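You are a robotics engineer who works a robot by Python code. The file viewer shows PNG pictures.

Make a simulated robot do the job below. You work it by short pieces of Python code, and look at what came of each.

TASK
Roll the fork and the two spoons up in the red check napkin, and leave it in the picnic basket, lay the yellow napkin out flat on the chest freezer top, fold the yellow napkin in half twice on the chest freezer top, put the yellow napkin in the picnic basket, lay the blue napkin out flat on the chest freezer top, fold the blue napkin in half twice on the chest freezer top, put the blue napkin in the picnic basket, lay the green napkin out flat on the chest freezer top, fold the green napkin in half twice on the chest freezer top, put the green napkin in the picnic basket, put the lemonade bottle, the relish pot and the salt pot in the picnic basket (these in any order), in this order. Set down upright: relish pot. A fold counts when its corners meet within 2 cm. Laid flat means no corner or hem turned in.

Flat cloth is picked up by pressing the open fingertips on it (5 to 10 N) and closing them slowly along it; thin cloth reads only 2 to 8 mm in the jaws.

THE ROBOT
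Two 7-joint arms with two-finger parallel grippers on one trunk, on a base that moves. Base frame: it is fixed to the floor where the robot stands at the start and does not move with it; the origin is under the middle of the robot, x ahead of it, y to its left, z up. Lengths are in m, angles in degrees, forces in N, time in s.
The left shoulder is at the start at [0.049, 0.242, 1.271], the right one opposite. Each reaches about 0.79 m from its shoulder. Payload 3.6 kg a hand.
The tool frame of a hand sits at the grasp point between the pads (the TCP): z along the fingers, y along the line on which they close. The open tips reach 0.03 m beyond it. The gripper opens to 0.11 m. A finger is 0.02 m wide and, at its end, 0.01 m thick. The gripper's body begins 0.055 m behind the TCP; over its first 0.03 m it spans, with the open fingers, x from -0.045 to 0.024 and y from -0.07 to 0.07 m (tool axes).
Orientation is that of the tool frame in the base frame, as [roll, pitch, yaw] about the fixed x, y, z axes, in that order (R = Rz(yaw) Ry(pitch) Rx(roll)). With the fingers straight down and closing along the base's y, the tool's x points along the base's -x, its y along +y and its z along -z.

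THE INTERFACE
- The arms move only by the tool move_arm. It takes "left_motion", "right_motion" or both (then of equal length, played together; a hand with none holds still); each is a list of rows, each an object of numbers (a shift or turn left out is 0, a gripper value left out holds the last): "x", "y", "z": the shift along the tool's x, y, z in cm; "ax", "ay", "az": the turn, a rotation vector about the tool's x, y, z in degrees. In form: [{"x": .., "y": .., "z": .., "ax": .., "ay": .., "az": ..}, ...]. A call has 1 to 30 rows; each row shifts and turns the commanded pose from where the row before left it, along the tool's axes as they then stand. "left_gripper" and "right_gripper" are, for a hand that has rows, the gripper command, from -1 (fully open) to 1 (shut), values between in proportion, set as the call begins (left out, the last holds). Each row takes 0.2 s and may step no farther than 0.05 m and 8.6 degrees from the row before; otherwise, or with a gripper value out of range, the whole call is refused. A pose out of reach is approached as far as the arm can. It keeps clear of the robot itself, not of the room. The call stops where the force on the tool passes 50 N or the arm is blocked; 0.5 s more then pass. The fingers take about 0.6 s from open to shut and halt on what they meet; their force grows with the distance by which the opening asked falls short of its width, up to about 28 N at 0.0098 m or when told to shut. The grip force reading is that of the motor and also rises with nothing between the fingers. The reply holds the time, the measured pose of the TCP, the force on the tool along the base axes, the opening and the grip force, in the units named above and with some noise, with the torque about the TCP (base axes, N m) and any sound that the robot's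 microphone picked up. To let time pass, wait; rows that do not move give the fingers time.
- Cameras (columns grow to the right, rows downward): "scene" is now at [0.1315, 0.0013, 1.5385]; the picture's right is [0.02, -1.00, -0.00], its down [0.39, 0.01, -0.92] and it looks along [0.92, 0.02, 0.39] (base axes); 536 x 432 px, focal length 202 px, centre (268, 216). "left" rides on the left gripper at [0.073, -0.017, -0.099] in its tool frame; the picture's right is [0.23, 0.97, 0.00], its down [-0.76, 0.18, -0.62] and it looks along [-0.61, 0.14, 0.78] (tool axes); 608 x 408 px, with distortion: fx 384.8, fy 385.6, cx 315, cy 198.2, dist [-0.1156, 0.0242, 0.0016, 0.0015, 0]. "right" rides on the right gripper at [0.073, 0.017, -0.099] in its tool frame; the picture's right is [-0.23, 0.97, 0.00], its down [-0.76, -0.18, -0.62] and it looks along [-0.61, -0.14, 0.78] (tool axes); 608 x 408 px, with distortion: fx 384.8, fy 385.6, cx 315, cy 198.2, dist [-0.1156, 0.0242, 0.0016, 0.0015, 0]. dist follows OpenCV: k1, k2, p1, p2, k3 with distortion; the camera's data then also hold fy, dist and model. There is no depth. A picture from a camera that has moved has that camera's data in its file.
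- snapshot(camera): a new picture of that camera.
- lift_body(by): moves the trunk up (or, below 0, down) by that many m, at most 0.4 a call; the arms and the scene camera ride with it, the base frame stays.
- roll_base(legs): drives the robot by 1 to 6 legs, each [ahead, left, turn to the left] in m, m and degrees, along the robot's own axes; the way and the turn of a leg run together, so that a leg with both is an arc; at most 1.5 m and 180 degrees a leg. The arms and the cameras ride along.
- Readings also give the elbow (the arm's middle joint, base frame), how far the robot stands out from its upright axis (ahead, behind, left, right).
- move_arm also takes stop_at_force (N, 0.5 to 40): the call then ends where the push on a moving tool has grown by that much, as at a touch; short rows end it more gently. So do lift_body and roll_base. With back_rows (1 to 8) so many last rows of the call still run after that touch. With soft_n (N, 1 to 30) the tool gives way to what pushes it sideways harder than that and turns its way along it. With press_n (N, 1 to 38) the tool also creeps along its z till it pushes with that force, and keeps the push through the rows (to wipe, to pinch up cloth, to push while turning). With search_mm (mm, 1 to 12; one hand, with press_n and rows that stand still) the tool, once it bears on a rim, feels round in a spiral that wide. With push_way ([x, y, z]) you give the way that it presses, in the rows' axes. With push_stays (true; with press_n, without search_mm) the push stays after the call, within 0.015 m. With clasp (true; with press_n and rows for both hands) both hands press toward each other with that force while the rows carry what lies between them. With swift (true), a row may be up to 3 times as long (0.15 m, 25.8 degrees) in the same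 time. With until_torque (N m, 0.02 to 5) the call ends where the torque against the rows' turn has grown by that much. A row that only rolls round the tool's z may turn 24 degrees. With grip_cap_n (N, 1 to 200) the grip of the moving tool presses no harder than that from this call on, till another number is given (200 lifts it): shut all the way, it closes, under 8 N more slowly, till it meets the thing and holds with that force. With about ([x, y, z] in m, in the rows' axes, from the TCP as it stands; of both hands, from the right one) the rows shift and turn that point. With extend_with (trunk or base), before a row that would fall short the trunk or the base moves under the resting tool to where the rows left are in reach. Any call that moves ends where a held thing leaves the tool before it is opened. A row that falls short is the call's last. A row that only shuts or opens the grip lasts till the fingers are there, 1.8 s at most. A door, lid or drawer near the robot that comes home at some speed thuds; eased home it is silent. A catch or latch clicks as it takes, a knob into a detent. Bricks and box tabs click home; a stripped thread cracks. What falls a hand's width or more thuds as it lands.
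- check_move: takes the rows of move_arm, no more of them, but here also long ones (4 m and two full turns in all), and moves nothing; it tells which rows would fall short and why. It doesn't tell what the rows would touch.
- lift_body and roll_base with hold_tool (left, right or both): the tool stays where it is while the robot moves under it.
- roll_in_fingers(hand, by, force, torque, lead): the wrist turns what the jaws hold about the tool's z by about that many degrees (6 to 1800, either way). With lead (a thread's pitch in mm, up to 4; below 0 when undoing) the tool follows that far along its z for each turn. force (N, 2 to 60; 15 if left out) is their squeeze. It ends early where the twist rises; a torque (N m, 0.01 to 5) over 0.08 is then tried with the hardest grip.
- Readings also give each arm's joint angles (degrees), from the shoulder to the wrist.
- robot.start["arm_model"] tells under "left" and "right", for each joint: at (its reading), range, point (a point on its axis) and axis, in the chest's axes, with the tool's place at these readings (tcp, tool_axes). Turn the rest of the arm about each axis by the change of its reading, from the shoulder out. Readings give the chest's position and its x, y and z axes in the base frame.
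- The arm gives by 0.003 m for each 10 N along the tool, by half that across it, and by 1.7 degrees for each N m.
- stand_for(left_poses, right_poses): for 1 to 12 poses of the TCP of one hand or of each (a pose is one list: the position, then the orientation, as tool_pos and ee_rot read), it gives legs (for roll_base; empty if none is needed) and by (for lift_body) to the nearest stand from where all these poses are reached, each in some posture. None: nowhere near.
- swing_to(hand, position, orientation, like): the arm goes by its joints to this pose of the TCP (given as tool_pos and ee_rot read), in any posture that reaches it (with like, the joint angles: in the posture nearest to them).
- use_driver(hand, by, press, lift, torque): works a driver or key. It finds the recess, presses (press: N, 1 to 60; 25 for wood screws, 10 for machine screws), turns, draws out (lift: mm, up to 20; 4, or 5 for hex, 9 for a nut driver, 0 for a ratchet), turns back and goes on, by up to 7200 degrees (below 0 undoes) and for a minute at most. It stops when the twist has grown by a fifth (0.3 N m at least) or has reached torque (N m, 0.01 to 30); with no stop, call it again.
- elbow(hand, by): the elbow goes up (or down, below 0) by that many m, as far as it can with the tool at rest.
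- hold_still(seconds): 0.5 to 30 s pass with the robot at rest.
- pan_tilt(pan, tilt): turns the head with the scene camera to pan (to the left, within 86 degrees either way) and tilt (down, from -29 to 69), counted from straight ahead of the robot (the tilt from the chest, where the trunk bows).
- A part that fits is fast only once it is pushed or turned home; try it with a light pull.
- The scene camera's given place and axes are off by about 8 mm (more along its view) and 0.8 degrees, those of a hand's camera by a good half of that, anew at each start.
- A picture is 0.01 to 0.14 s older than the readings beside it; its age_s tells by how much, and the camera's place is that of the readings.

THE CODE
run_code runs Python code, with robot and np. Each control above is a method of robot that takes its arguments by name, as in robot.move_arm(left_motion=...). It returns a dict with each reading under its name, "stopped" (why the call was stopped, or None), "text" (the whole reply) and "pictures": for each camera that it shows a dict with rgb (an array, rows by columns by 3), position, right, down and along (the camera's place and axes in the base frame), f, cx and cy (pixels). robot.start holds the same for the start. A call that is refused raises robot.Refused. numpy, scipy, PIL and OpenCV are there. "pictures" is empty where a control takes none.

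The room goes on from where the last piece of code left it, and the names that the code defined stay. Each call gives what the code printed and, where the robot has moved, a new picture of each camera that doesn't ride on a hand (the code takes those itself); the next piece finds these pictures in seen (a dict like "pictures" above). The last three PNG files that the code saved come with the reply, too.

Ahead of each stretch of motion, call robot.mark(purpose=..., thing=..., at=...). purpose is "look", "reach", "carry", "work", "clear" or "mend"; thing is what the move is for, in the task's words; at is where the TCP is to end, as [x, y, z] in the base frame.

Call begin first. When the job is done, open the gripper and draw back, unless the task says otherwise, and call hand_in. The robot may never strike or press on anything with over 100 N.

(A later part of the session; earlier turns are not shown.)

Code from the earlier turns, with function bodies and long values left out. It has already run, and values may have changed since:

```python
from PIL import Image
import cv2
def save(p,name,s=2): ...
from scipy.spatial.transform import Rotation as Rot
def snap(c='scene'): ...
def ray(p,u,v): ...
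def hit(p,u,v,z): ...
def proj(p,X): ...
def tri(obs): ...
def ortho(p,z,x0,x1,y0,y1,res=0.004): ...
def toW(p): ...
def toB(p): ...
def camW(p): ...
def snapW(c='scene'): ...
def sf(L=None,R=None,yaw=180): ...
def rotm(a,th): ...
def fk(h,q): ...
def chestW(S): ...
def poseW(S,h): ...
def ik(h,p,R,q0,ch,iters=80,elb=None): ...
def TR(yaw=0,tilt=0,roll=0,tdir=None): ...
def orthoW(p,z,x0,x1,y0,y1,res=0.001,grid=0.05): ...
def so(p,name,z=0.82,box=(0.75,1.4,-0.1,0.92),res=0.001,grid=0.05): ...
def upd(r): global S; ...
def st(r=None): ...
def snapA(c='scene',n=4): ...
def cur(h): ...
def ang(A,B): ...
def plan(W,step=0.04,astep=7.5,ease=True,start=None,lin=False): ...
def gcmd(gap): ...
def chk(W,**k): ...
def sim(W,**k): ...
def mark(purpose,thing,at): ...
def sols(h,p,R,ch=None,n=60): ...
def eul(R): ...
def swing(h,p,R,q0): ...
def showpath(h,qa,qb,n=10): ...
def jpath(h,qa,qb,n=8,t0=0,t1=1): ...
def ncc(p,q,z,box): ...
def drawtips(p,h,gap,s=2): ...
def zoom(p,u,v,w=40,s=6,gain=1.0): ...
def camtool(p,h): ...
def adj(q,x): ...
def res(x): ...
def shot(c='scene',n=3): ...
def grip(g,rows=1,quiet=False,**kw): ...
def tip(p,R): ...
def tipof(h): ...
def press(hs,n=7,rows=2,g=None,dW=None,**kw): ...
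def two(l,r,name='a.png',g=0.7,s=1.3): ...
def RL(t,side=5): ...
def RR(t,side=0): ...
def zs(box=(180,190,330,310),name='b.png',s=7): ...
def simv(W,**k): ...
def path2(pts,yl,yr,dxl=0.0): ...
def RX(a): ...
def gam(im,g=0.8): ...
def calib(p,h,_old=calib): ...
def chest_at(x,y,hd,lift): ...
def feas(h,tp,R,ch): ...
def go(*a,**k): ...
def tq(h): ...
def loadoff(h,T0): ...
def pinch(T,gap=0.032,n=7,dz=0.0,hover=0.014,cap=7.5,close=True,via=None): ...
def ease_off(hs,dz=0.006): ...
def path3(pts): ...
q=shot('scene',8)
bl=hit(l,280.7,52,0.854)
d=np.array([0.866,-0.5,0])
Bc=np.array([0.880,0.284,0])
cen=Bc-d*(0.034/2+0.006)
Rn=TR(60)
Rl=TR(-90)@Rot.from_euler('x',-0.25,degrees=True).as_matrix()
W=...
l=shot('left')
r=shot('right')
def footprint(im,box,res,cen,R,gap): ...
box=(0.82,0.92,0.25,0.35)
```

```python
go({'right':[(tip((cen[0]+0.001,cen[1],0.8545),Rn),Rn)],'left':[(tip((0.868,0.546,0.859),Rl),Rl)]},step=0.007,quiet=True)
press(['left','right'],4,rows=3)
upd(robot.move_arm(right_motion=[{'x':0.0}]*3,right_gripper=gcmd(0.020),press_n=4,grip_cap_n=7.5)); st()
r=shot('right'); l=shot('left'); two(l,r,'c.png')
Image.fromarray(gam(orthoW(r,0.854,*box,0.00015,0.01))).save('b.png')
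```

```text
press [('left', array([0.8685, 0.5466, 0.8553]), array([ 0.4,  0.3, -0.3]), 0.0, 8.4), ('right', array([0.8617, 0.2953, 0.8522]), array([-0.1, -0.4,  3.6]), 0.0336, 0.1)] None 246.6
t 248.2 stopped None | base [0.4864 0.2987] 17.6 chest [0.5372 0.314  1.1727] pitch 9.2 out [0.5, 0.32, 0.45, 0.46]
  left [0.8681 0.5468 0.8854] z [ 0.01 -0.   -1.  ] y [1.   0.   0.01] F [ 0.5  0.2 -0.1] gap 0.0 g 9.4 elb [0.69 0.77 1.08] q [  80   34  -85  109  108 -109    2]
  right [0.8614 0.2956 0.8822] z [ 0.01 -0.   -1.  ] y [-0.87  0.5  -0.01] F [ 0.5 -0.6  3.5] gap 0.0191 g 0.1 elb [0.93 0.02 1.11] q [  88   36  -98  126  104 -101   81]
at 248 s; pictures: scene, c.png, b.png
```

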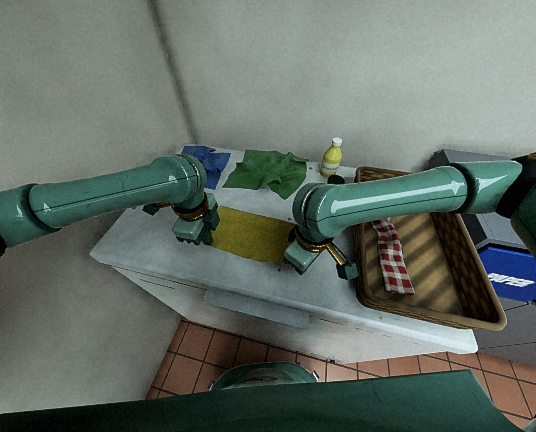

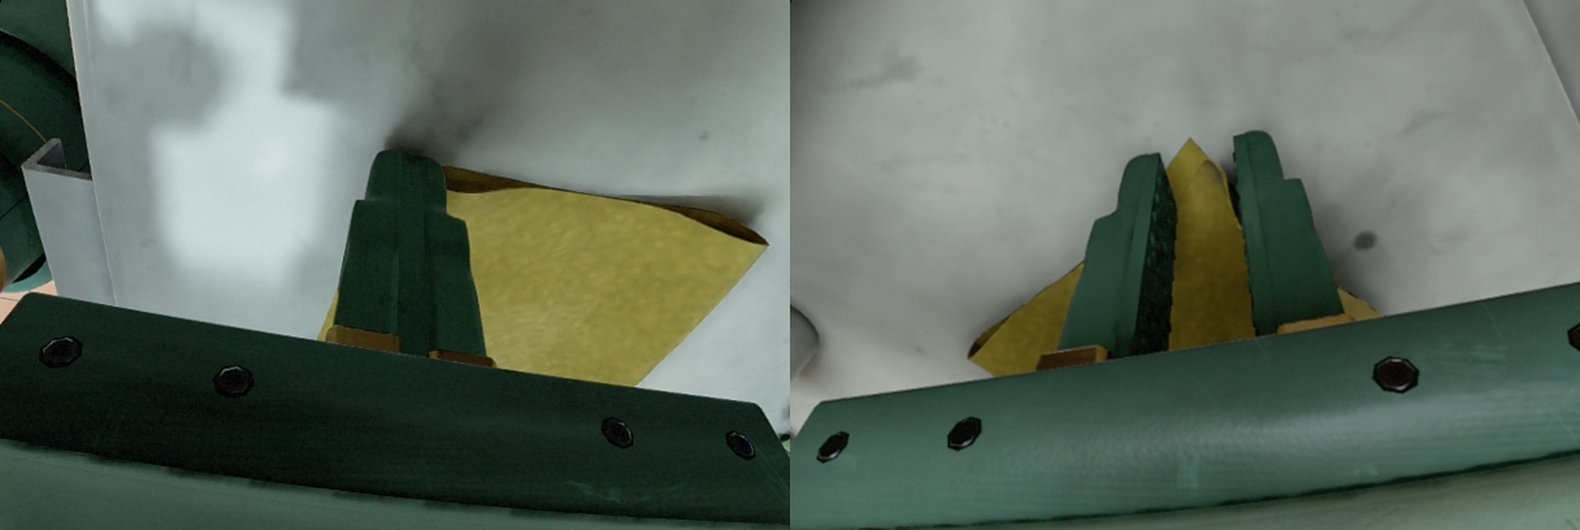

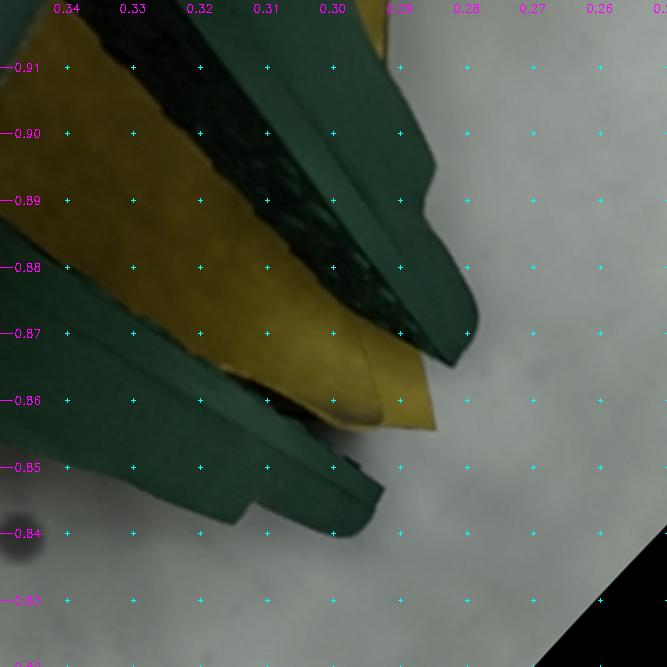

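```python
press(['left'],4,rows=3)
mark('reach','yellow napkin',(0.925,0.54,0.882))
Rf=TR(0)
W={'right':[(cur('right')[0]+[0,0,0.035],None),(tip((0.885,0.33,0.93),Rf),TR(35)),(tip((0.905,0.37,0.935),Rf),TR(15))],'left':[(cur('left')[0]+[0,0,0.035],None),((0.92,0.62,1.0),TR(-90,15,tdir=90)),((1.0,0.72,1.04),TR(-60,28,tdir=45))]}
simv(W); t=chk(W)
if 'every' in t: go(W,step=0.035,grip={'left':0.0,'right':0.0195})
r=shot('right'); l=shot('left'); two(l,r,'c.png')
q=shot('scene',4)
Image.fromarray(gam(np.concatenate([orthoW(r,0.854,0.82,1.04,0.25,0.59,0.0004,0.02),orthoW(q,0.854,0.82,1.04,0.25,0.59,0.0004,0.02)],0))).save('b.png')
```

```text
press [('left', array([0.8683, 0.5463, 0.8527]), array([-0.8,  1. ,  6.8]), 0.0, 8.4)] None 249.1
right err 0.0001 q [105.  23. -99. 109. 123. -98. 118.] elb [0.94 0.09 1.19] maxY 0.085 minZ 1.127 margin j4 16
left err 0.0 q [  97.   38.  -80.   89.   98. -113.    8.] elb [0.68 0.79 1.16] maxY 0.790 minZ 1.093 margin j4 33
rows 11 | every row is in reach
t 251.8 stopped None | base [0.4864 0.2987] 17.6 chest [0.5374 0.3143 1.1723] pitch 9.3 out [0.65, 0.32, 0.48, 0.4]
  left [0.9999 0.7202 1.0382] z [ 0.32  0.34 -0.88] y [0.78 0.43 0.45] F [ 0.4  0.1 -0.2] gap 0.0 g 9.3 elb [0.68 0.79 1.17] q [  97   38  -81   89   98 -113    9]
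  right [0.9051 0.3702 0.9629] z [-0.01  0.   -1.  ] y [-0.26  0.97  0.  ] F [-0.   0.3 -0.5] gap 0.0189 g 0.0 elb [0.94 0.09 1.19] q [105  23 -99 109 123 -98 118]
at 252 s; pictures: scene, c.png, b.png
```

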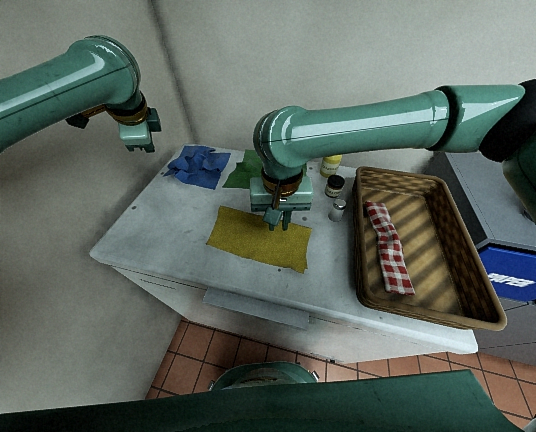

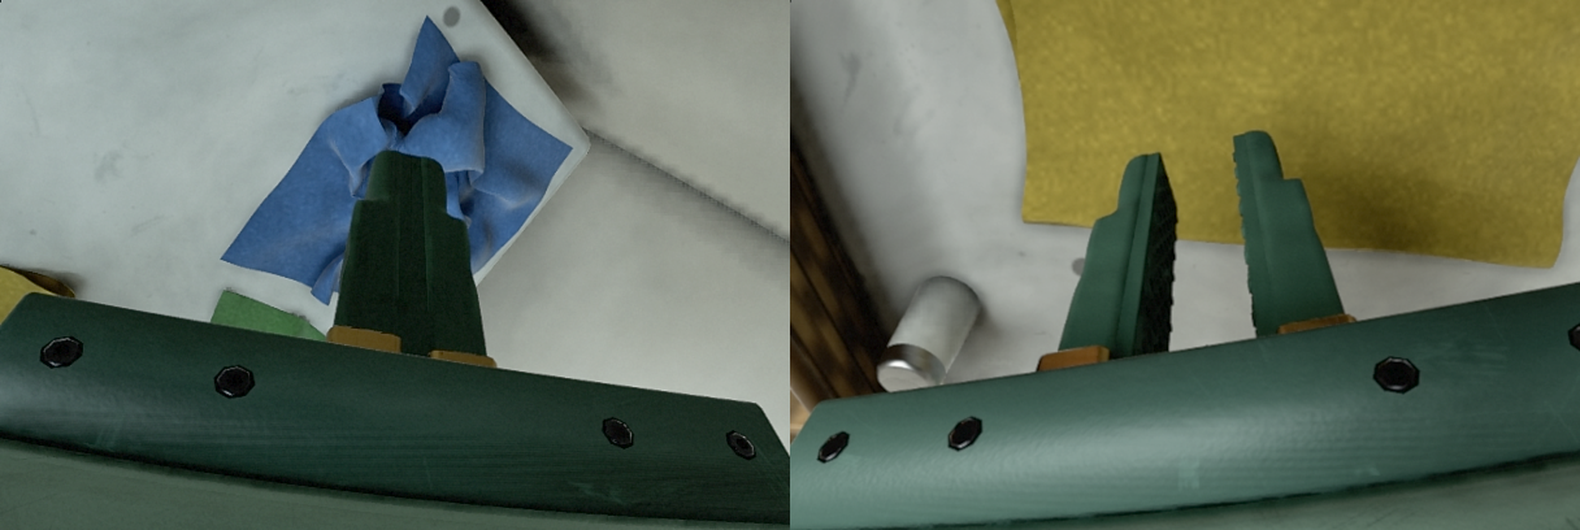

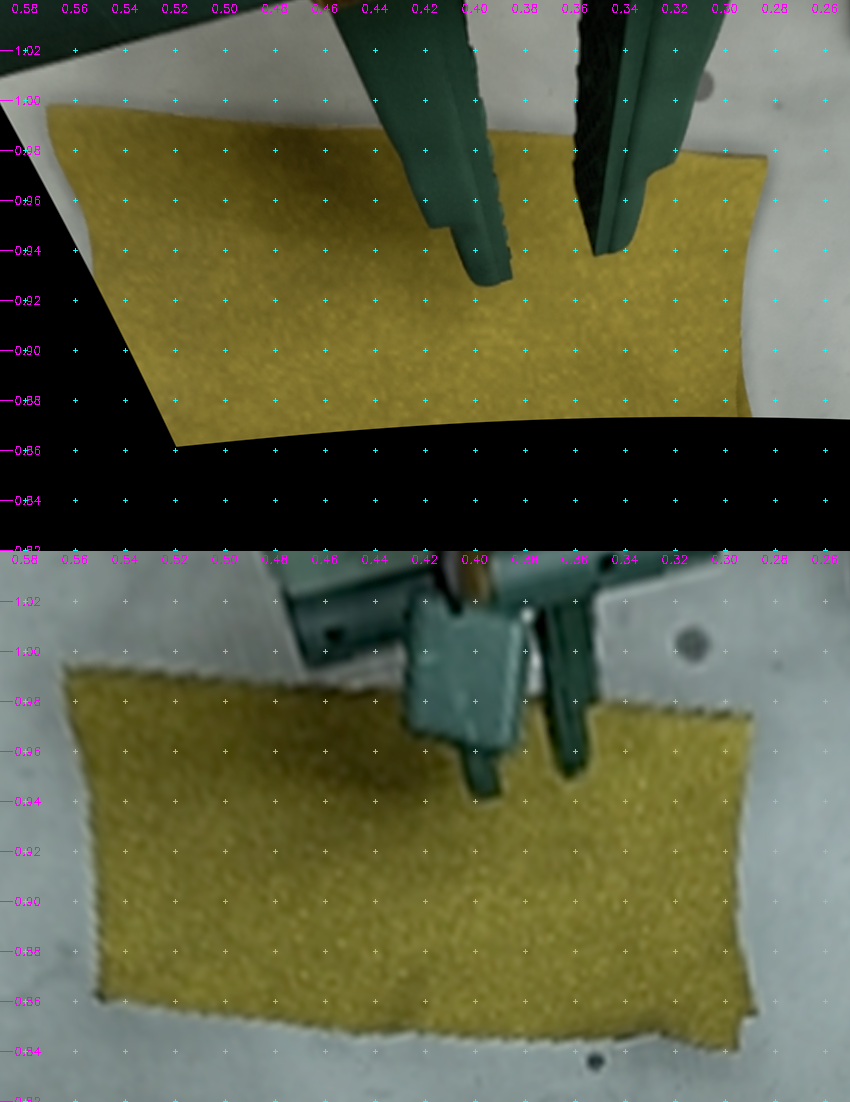

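```python
q=shot('scene',12)
Image.fromarray(np.concatenate([zoom(q,215,240,20,18),zoom(q,298,262,20,18)],1)).save('a.png')
```

```text
at 252 s; pictures: a.png
```

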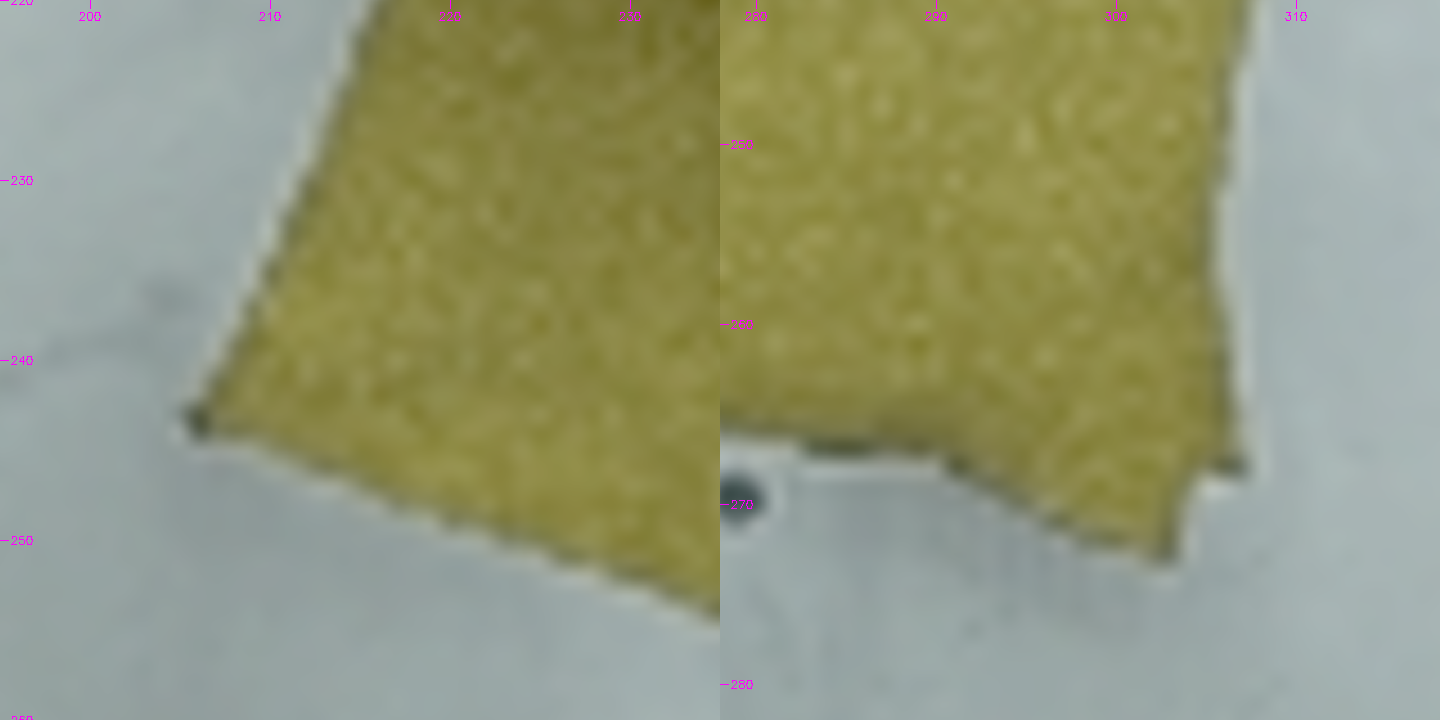

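```python
Rf=TR(0)
W={'right':[(tip((0.842,0.313,0.878),Rf),Rf)]}
simv(W); t=chk(W)
mark('mend','yellow napkin',(0.843,0.313,0.882))
if 'every' in t: go(W,step=0.03,grip={'right':0.034})
r=shot('right',5); save(r,'a.png',2)
box=(0.81,0.93,0.26,0.40)
Image.fromarray(footprint(gam(orthoW(r,0.854,*box,0.00015,0.01)),box,0.00015,(0.843,0.313),Rf,0.034)).save('b.png')
```

```text
right err 0.0 q [ 101.   30. -107.  128.  108.  -91.  143.] elb [0.94 0.05 1.17] maxY 0.078 minZ 1.171 margin j4 16
rows 4 | every row is in reach
t 253.2 stopped None | base [0.4864 0.2987] 17.6 chest [0.5374 0.3145 1.1723] pitch 9.3 out [0.65, 0.32, 0.48, 0.44]
  left [0.9998 0.7201 1.0379] z [ 0.32  0.34 -0.88] y [0.78 0.43 0.45] F [ 0.3  0.2 -0.4] gap 0.0 g 8.4 elb [0.68 0.79 1.17] q [  97   38  -81   89   98 -113    9]
  right [0.8424 0.3132 0.9079] z [-0.    0.01 -1.  ] y [0.   1.   0.01] F [-0.   0.2 -0.6] gap 0.0338 g 0.1 elb [0.94 0.05 1.17] q [ 102   30 -107  128  108  -90  143]
at 253 s; pictures: scene, a.png, b.png
```

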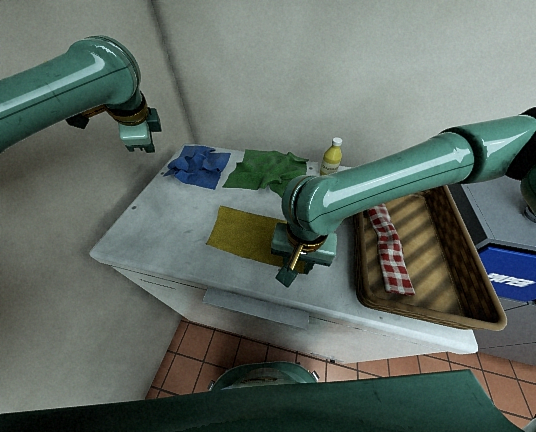

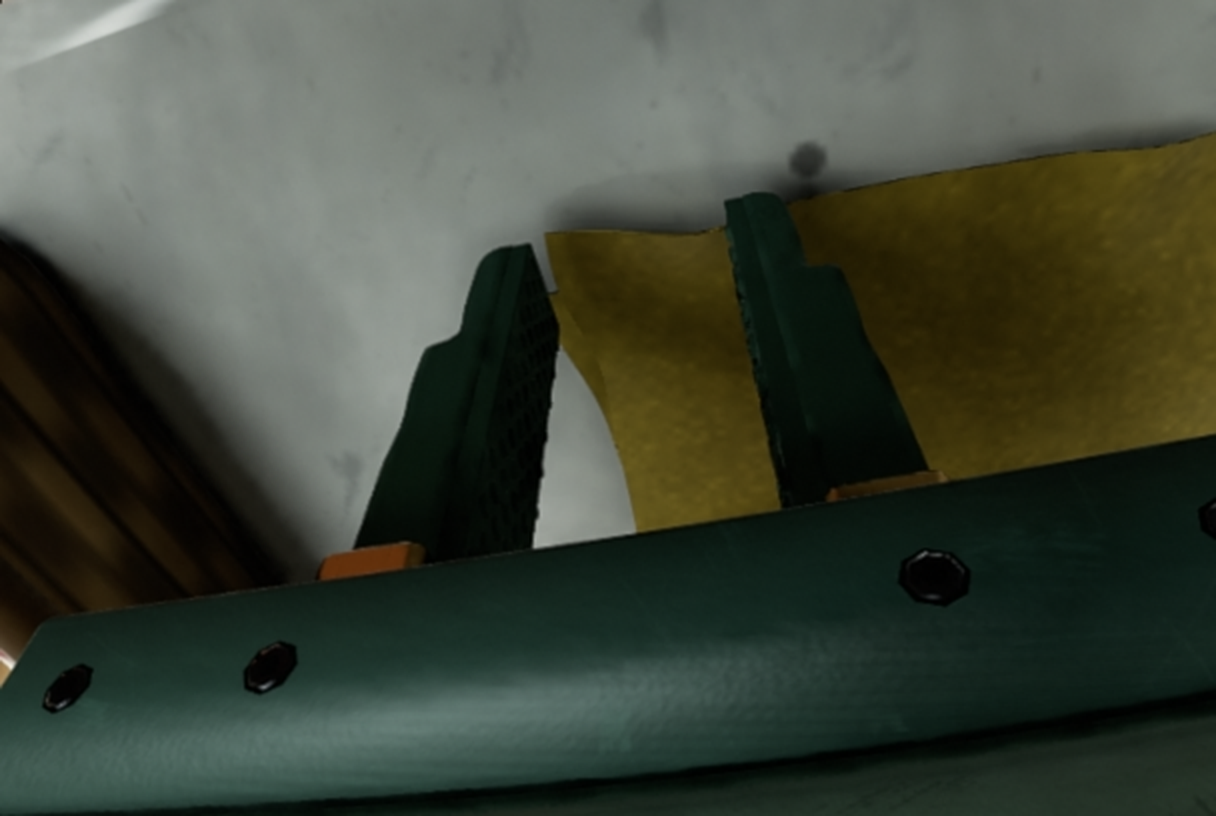

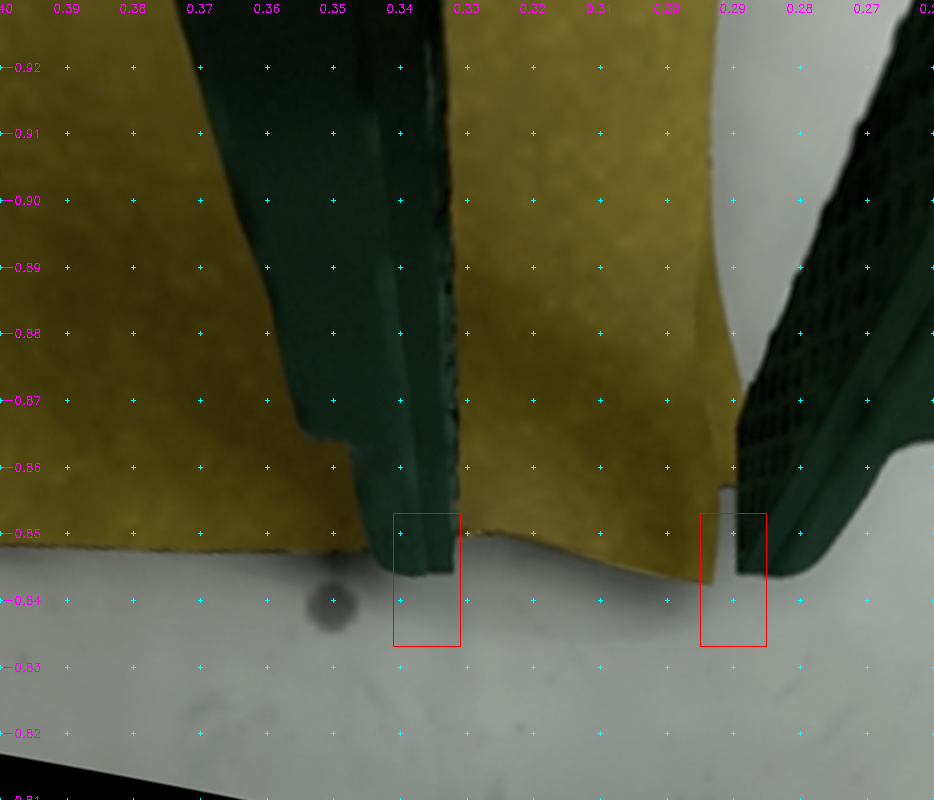

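```python
W={'right':[(tip((0.87,0.40,0.905),Rf),Rf),(tip((0.918,0.535,0.89),Rf),Rf)]}
simv(W); t=chk(W)
mark('reach','yellow napkin',(0.918,0.535,0.882))
if 'every' in t: go(W,step=0.035,grip={'right':0.036})
r=shot('right',5); save(r,'a.png',2)
box=(0.84,1.02,0.46,0.62)
Image.fromarray(footprint(gam(orthoW(r,0.854,*box,0.0002,0.01)),box,0.0002,(0.918,0.535),Rf,0.036)).save('b.png')
```

```text
right err 0.0 q [  98.   -8. -100.   66.  122.  -97.  121.] elb [0.9  0.25 1.16] maxY 0.250 minZ 1.155 margin j2 15
rows 8 | every row is in reach
t 255.2 stopped None | base [0.4864 0.2986] 17.6 chest [0.5376 0.3146 1.1714] pitch 9.3 out [0.65, 0.32, 0.48, 0.3]
  left [0.9999 0.7201 1.0379] z [ 0.33  0.34 -0.88] y [0.78 0.42 0.45] F [ 0.4  0.1 -0.2] gap 0.0 g 8.8 elb [0.68 0.79 1.17] q [  98   38  -81   90   98 -113    9]
  right [0.9175 0.5351 0.9189] z [-0.   -0.01 -1.  ] y [ 0.    1.   -0.01] F [-0.1  0.4 -0.2] gap 0.037 g 0.0 elb [0.9  0.25 1.16] q [  98   -8 -100   66  122  -97  121]
at 255 s; pictures: scene, a.png, b.png
```

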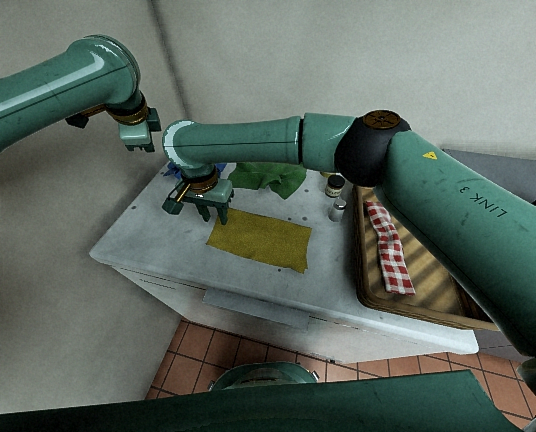

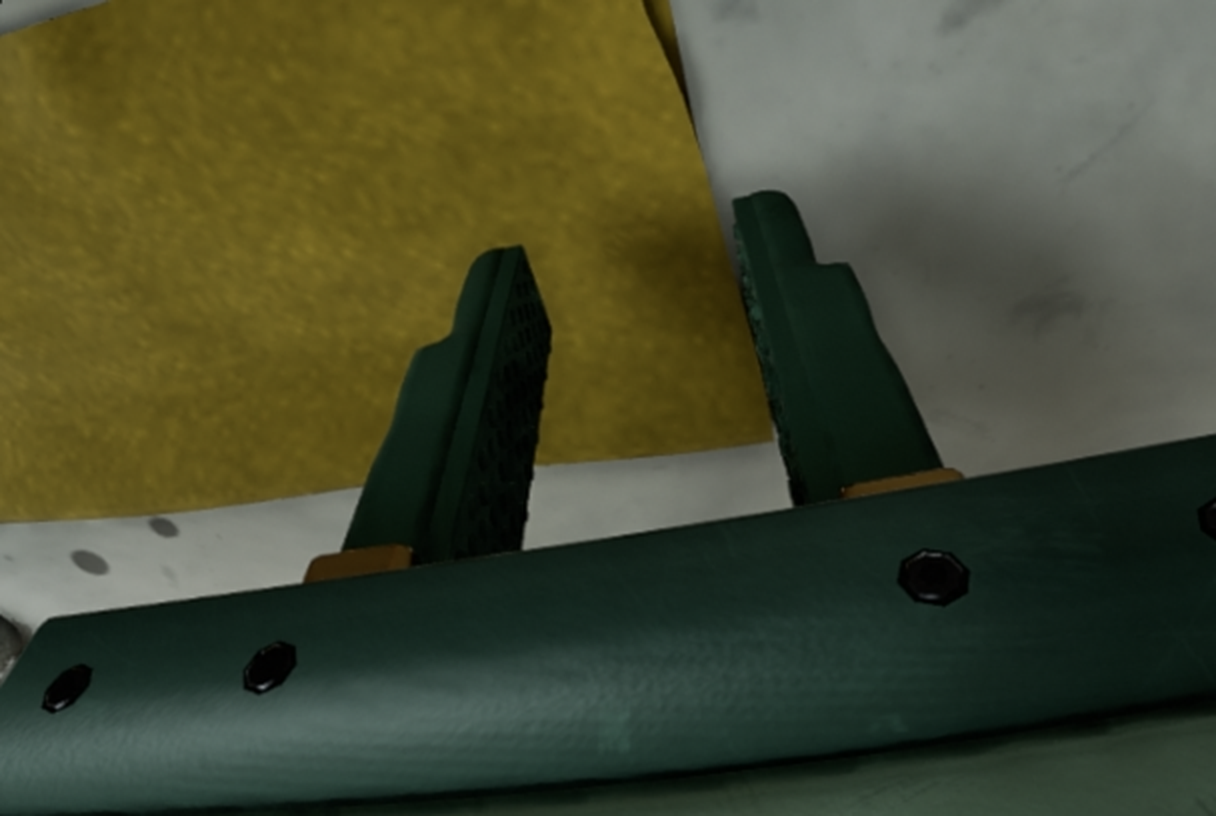

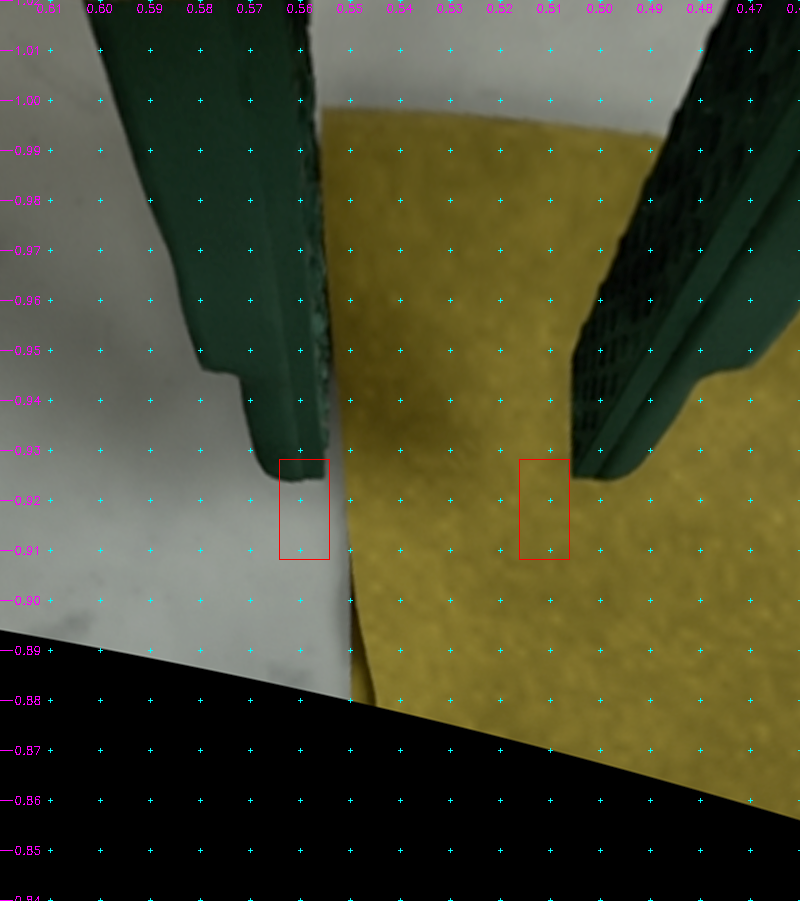

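```python
pinch({'right':((0.921,0.5345),Rf)},gap=0.036,n=8,hover=0.012)
r=shot('right'); save(r,'a.png',2)
```

```text
press [('right', array([0.9215, 0.5348, 0.8518]), array([-1.4, -0.9,  9. ]), 0.0372, 0.5)] None 257.5
  load offset {'right': array([-0.0246, -9.505 ])}
  level {'right': np.float64(0.45)}
  load offset {'right': array([-0.0231, -9.5025])}
  level {'right': np.float64(0.45)}
  load offset {'right': array([-0.0196, -8.4984])}
  level {'right': np.float64(0.3827090978846042)}
press [('right', array([0.9214, 0.5344, 0.8517]), array([-0.3,  0.3,  8.4]), 0.0143, 5.5)] None 262.7
eased [('right', array([0.9217, 0.5339, 0.8551]), 0.0023, 27.9)]
at 264 s; pictures: scene, a.png
```

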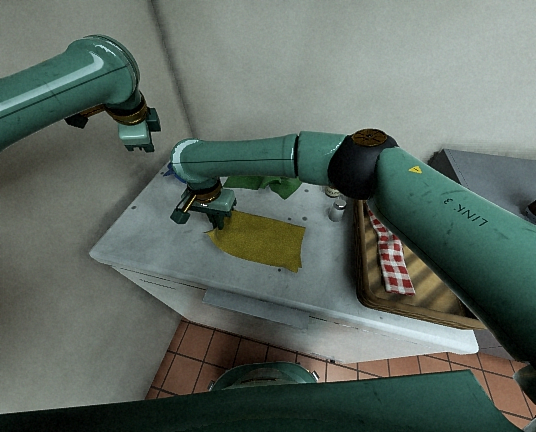

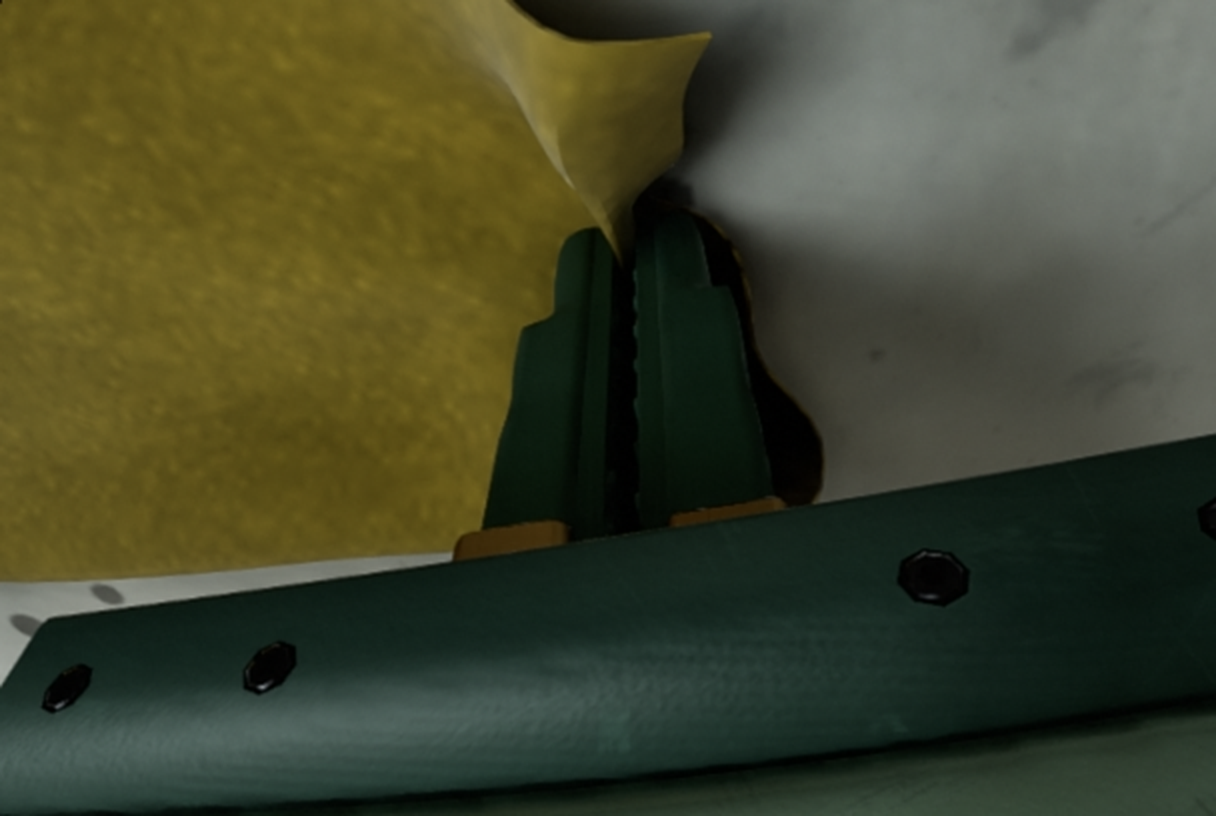

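```python
r=shot('right',8); q=shot('scene',10); l=shot('left',4)
im=Image.fromarray(gam(r['rgb'],0.45)).crop((200,0,480,280)).resize((840,840),Image.LANCZOS)
Image.fromarray(np.concatenate([np.array(im),zoom(q,218,228,30,14)],1)).save('a.png')
```

```text
at 264 s; pictures: a.png
```

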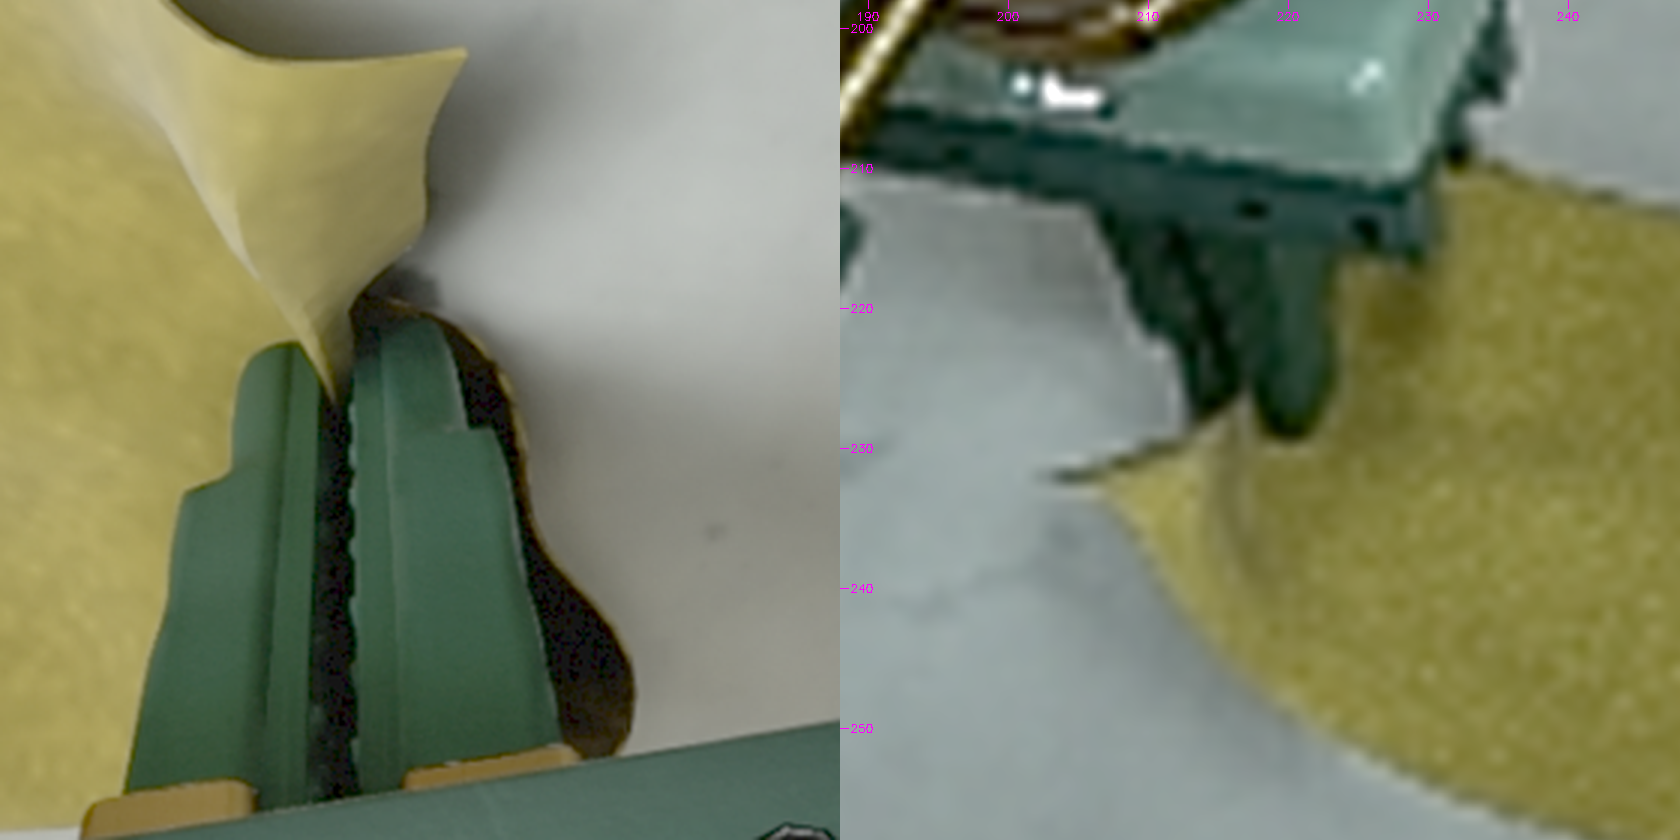

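```python
def RF(t,yaw=0): return Rot.from_euler('z',yaw,degrees=True).as_matrix()@rotm([1,0,0],np.radians(t))@TR(0)
W={'right':[(tip((0.923,0.552,0.882),RF(8)),RF(8)),(tip((0.925,0.562,0.925),RF(18)),RF(18))]}
simv(W); t=chk(W)
mark('work','yellow napkin',(0.915,0.35,0.89))
if 'every' in t: go(W,step=0.018)
r=shot('right',4); q=shot('scene',6)
im=Image.fromarray(gam(r['rgb'],0.55)).resize((1216,816),Image.LANCZOS); im.save('a.png')
q=zs((170,180,320,300))
```

```text
right err 0.0 q [ 97.   1. -93.  78. 110. -81. 118.] elb [0.92 0.21 1.15] maxY 0.250 minZ 1.135 margin j2 15
rows 4 | every row is in reach
t 265.5 stopped None | base [0.4864 0.2987] 17.6 chest [0.5377 0.3146 1.1712] pitch 9.3 out [0.65, 0.32, 0.48, 0.3]
  left [0.9995 0.721  1.0375] z [ 0.32  0.34 -0.88] y [0.78 0.43 0.45] F [ 0.3  0.3 -0.2] gap 0.0 g 8.9 elb [0.68 0.79 1.17] q [  98   38  -81   90   98 -113    9]
  right [0.9252 0.5528 0.9537] z [ 0.    0.31 -0.95] y [0.   0.95 0.31] F [ 0.  -0.1 -0.4] gap 0.0023 g 28.1 elb [0.92 0.21 1.15] q [ 96   1 -92  78 109 -82 119]
at 266 s; pictures: scene, a.png, b.png
```

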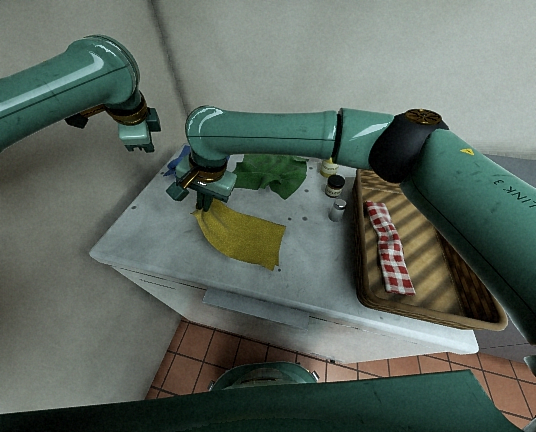

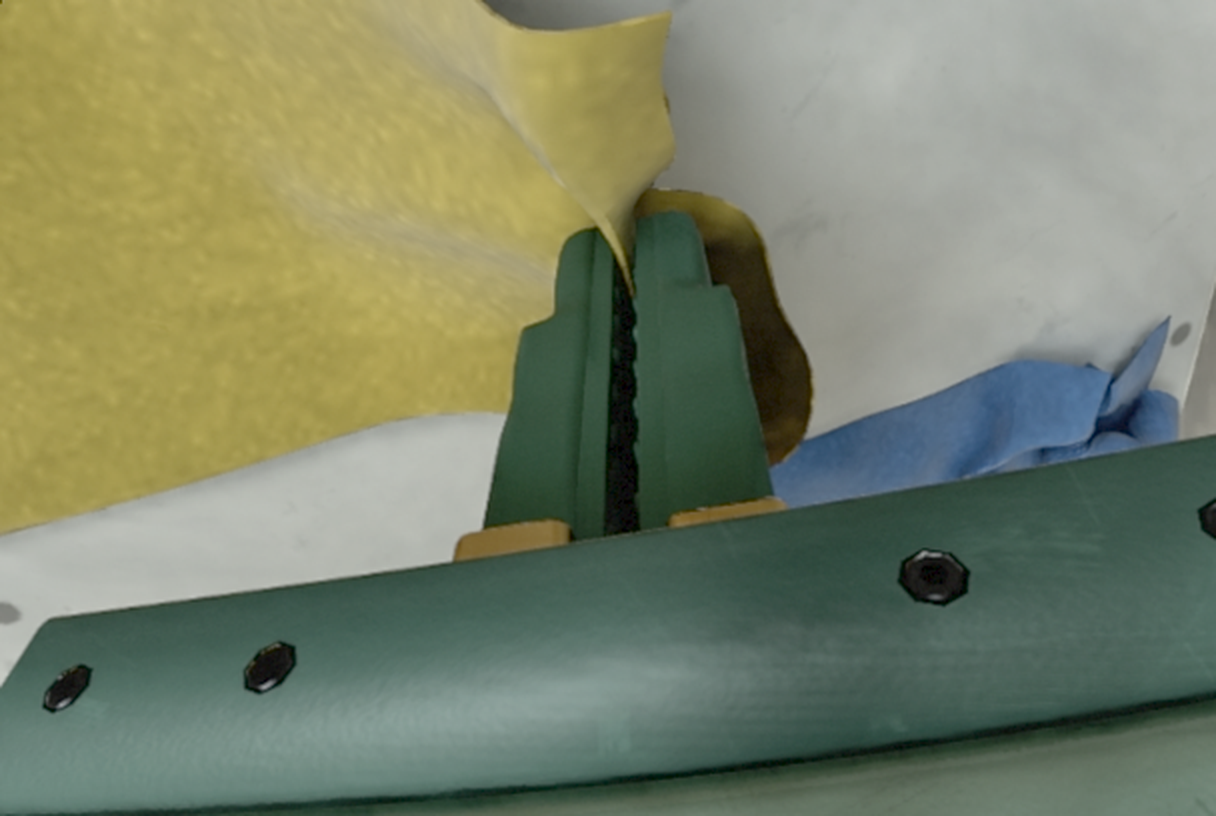

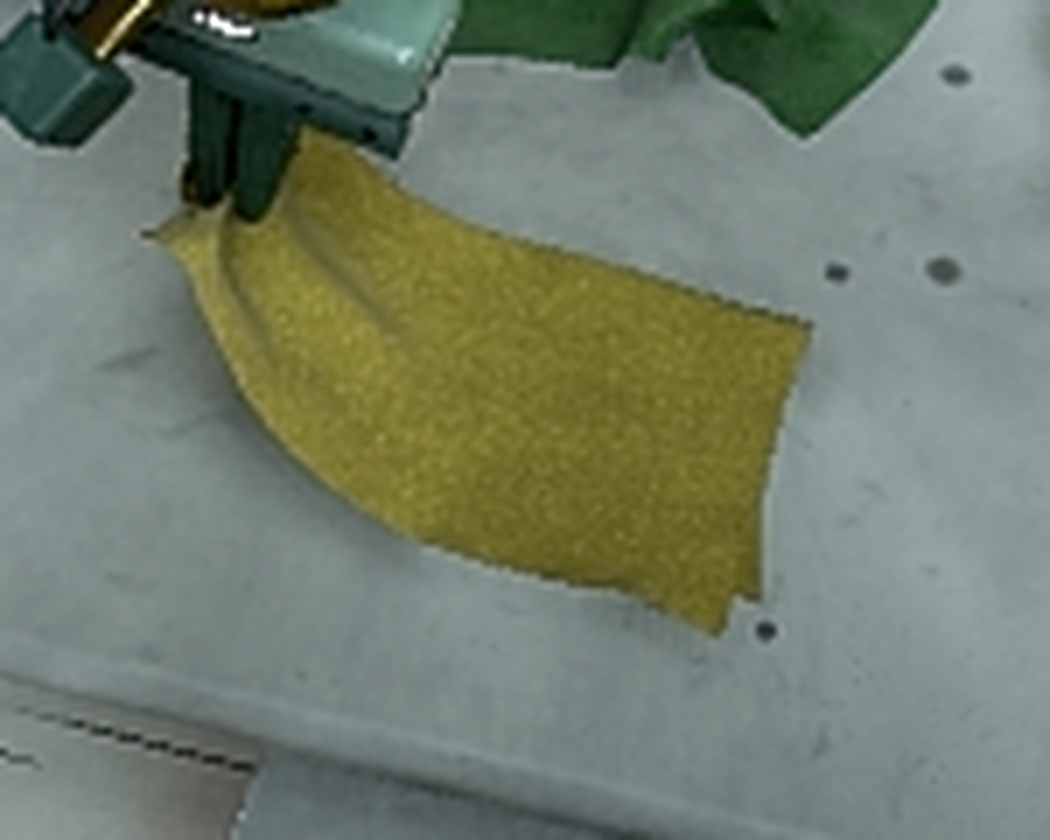

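```python
W={'right':[(tip((0.924,0.525,0.953),RF(24)),RF(24)),(tip((0.921,0.47,0.957),RF(32)),RF(32)),(tip((0.918,0.42,0.925),RF(38)),RF(38)),(tip((0.916,0.40,0.897),RF(40)),RF(40))]}
simv(W); t=chk(W)
if 'every' in t: go(W,step=0.018)
r=shot('right',4)
im=Image.fromarray(gam(r['rgb'],0.65)).resize((1216,816),Image.LANCZOS); im.save('a.png')
q=zs((190,180,340,300))
Image.fromarray(gam(np.concatenate([orthoW(r,0.854,0.80,1.04,0.28,0.54,0.0004,0.02),orthoW(q,0.854,0.80,1.04,0.28,0.54,0.0004,0.02)],1))).save('c.png')
```

```text
right err 0.0 q [ 79.  44. -87. 121.  84. -56. 110.] elb [ 0.91 -0.03  1.09] maxY 0.186 minZ 1.086 margin j4 23
rows 7 | every row is in reach
t 268.4 stopped None | base [0.4864 0.2987] 17.6 chest [0.5379 0.3141 1.1712] pitch 9.3 out [0.65, 0.32, 0.48, 0.5]
  left [0.9998 0.7207 1.0376] z [ 0.32  0.34 -0.88] y [0.79 0.42 0.45] F [ 0.3  0.2 -0.3] gap 0.0 g 8.6 elb [0.68 0.79 1.17] q [  98   38  -80   90   98 -113    9]
  right [0.9155 0.381  0.9196] z [ 0.    0.64 -0.77] y [0.   0.77 0.64] F [ 0.   0.  -0.3] gap 0.0021 g 27.5 elb [ 0.91 -0.03  1.08] q [ 79  44 -86 121  84 -56 110]
at 268 s; pictures: scene, a.png, b.png, c.png
```

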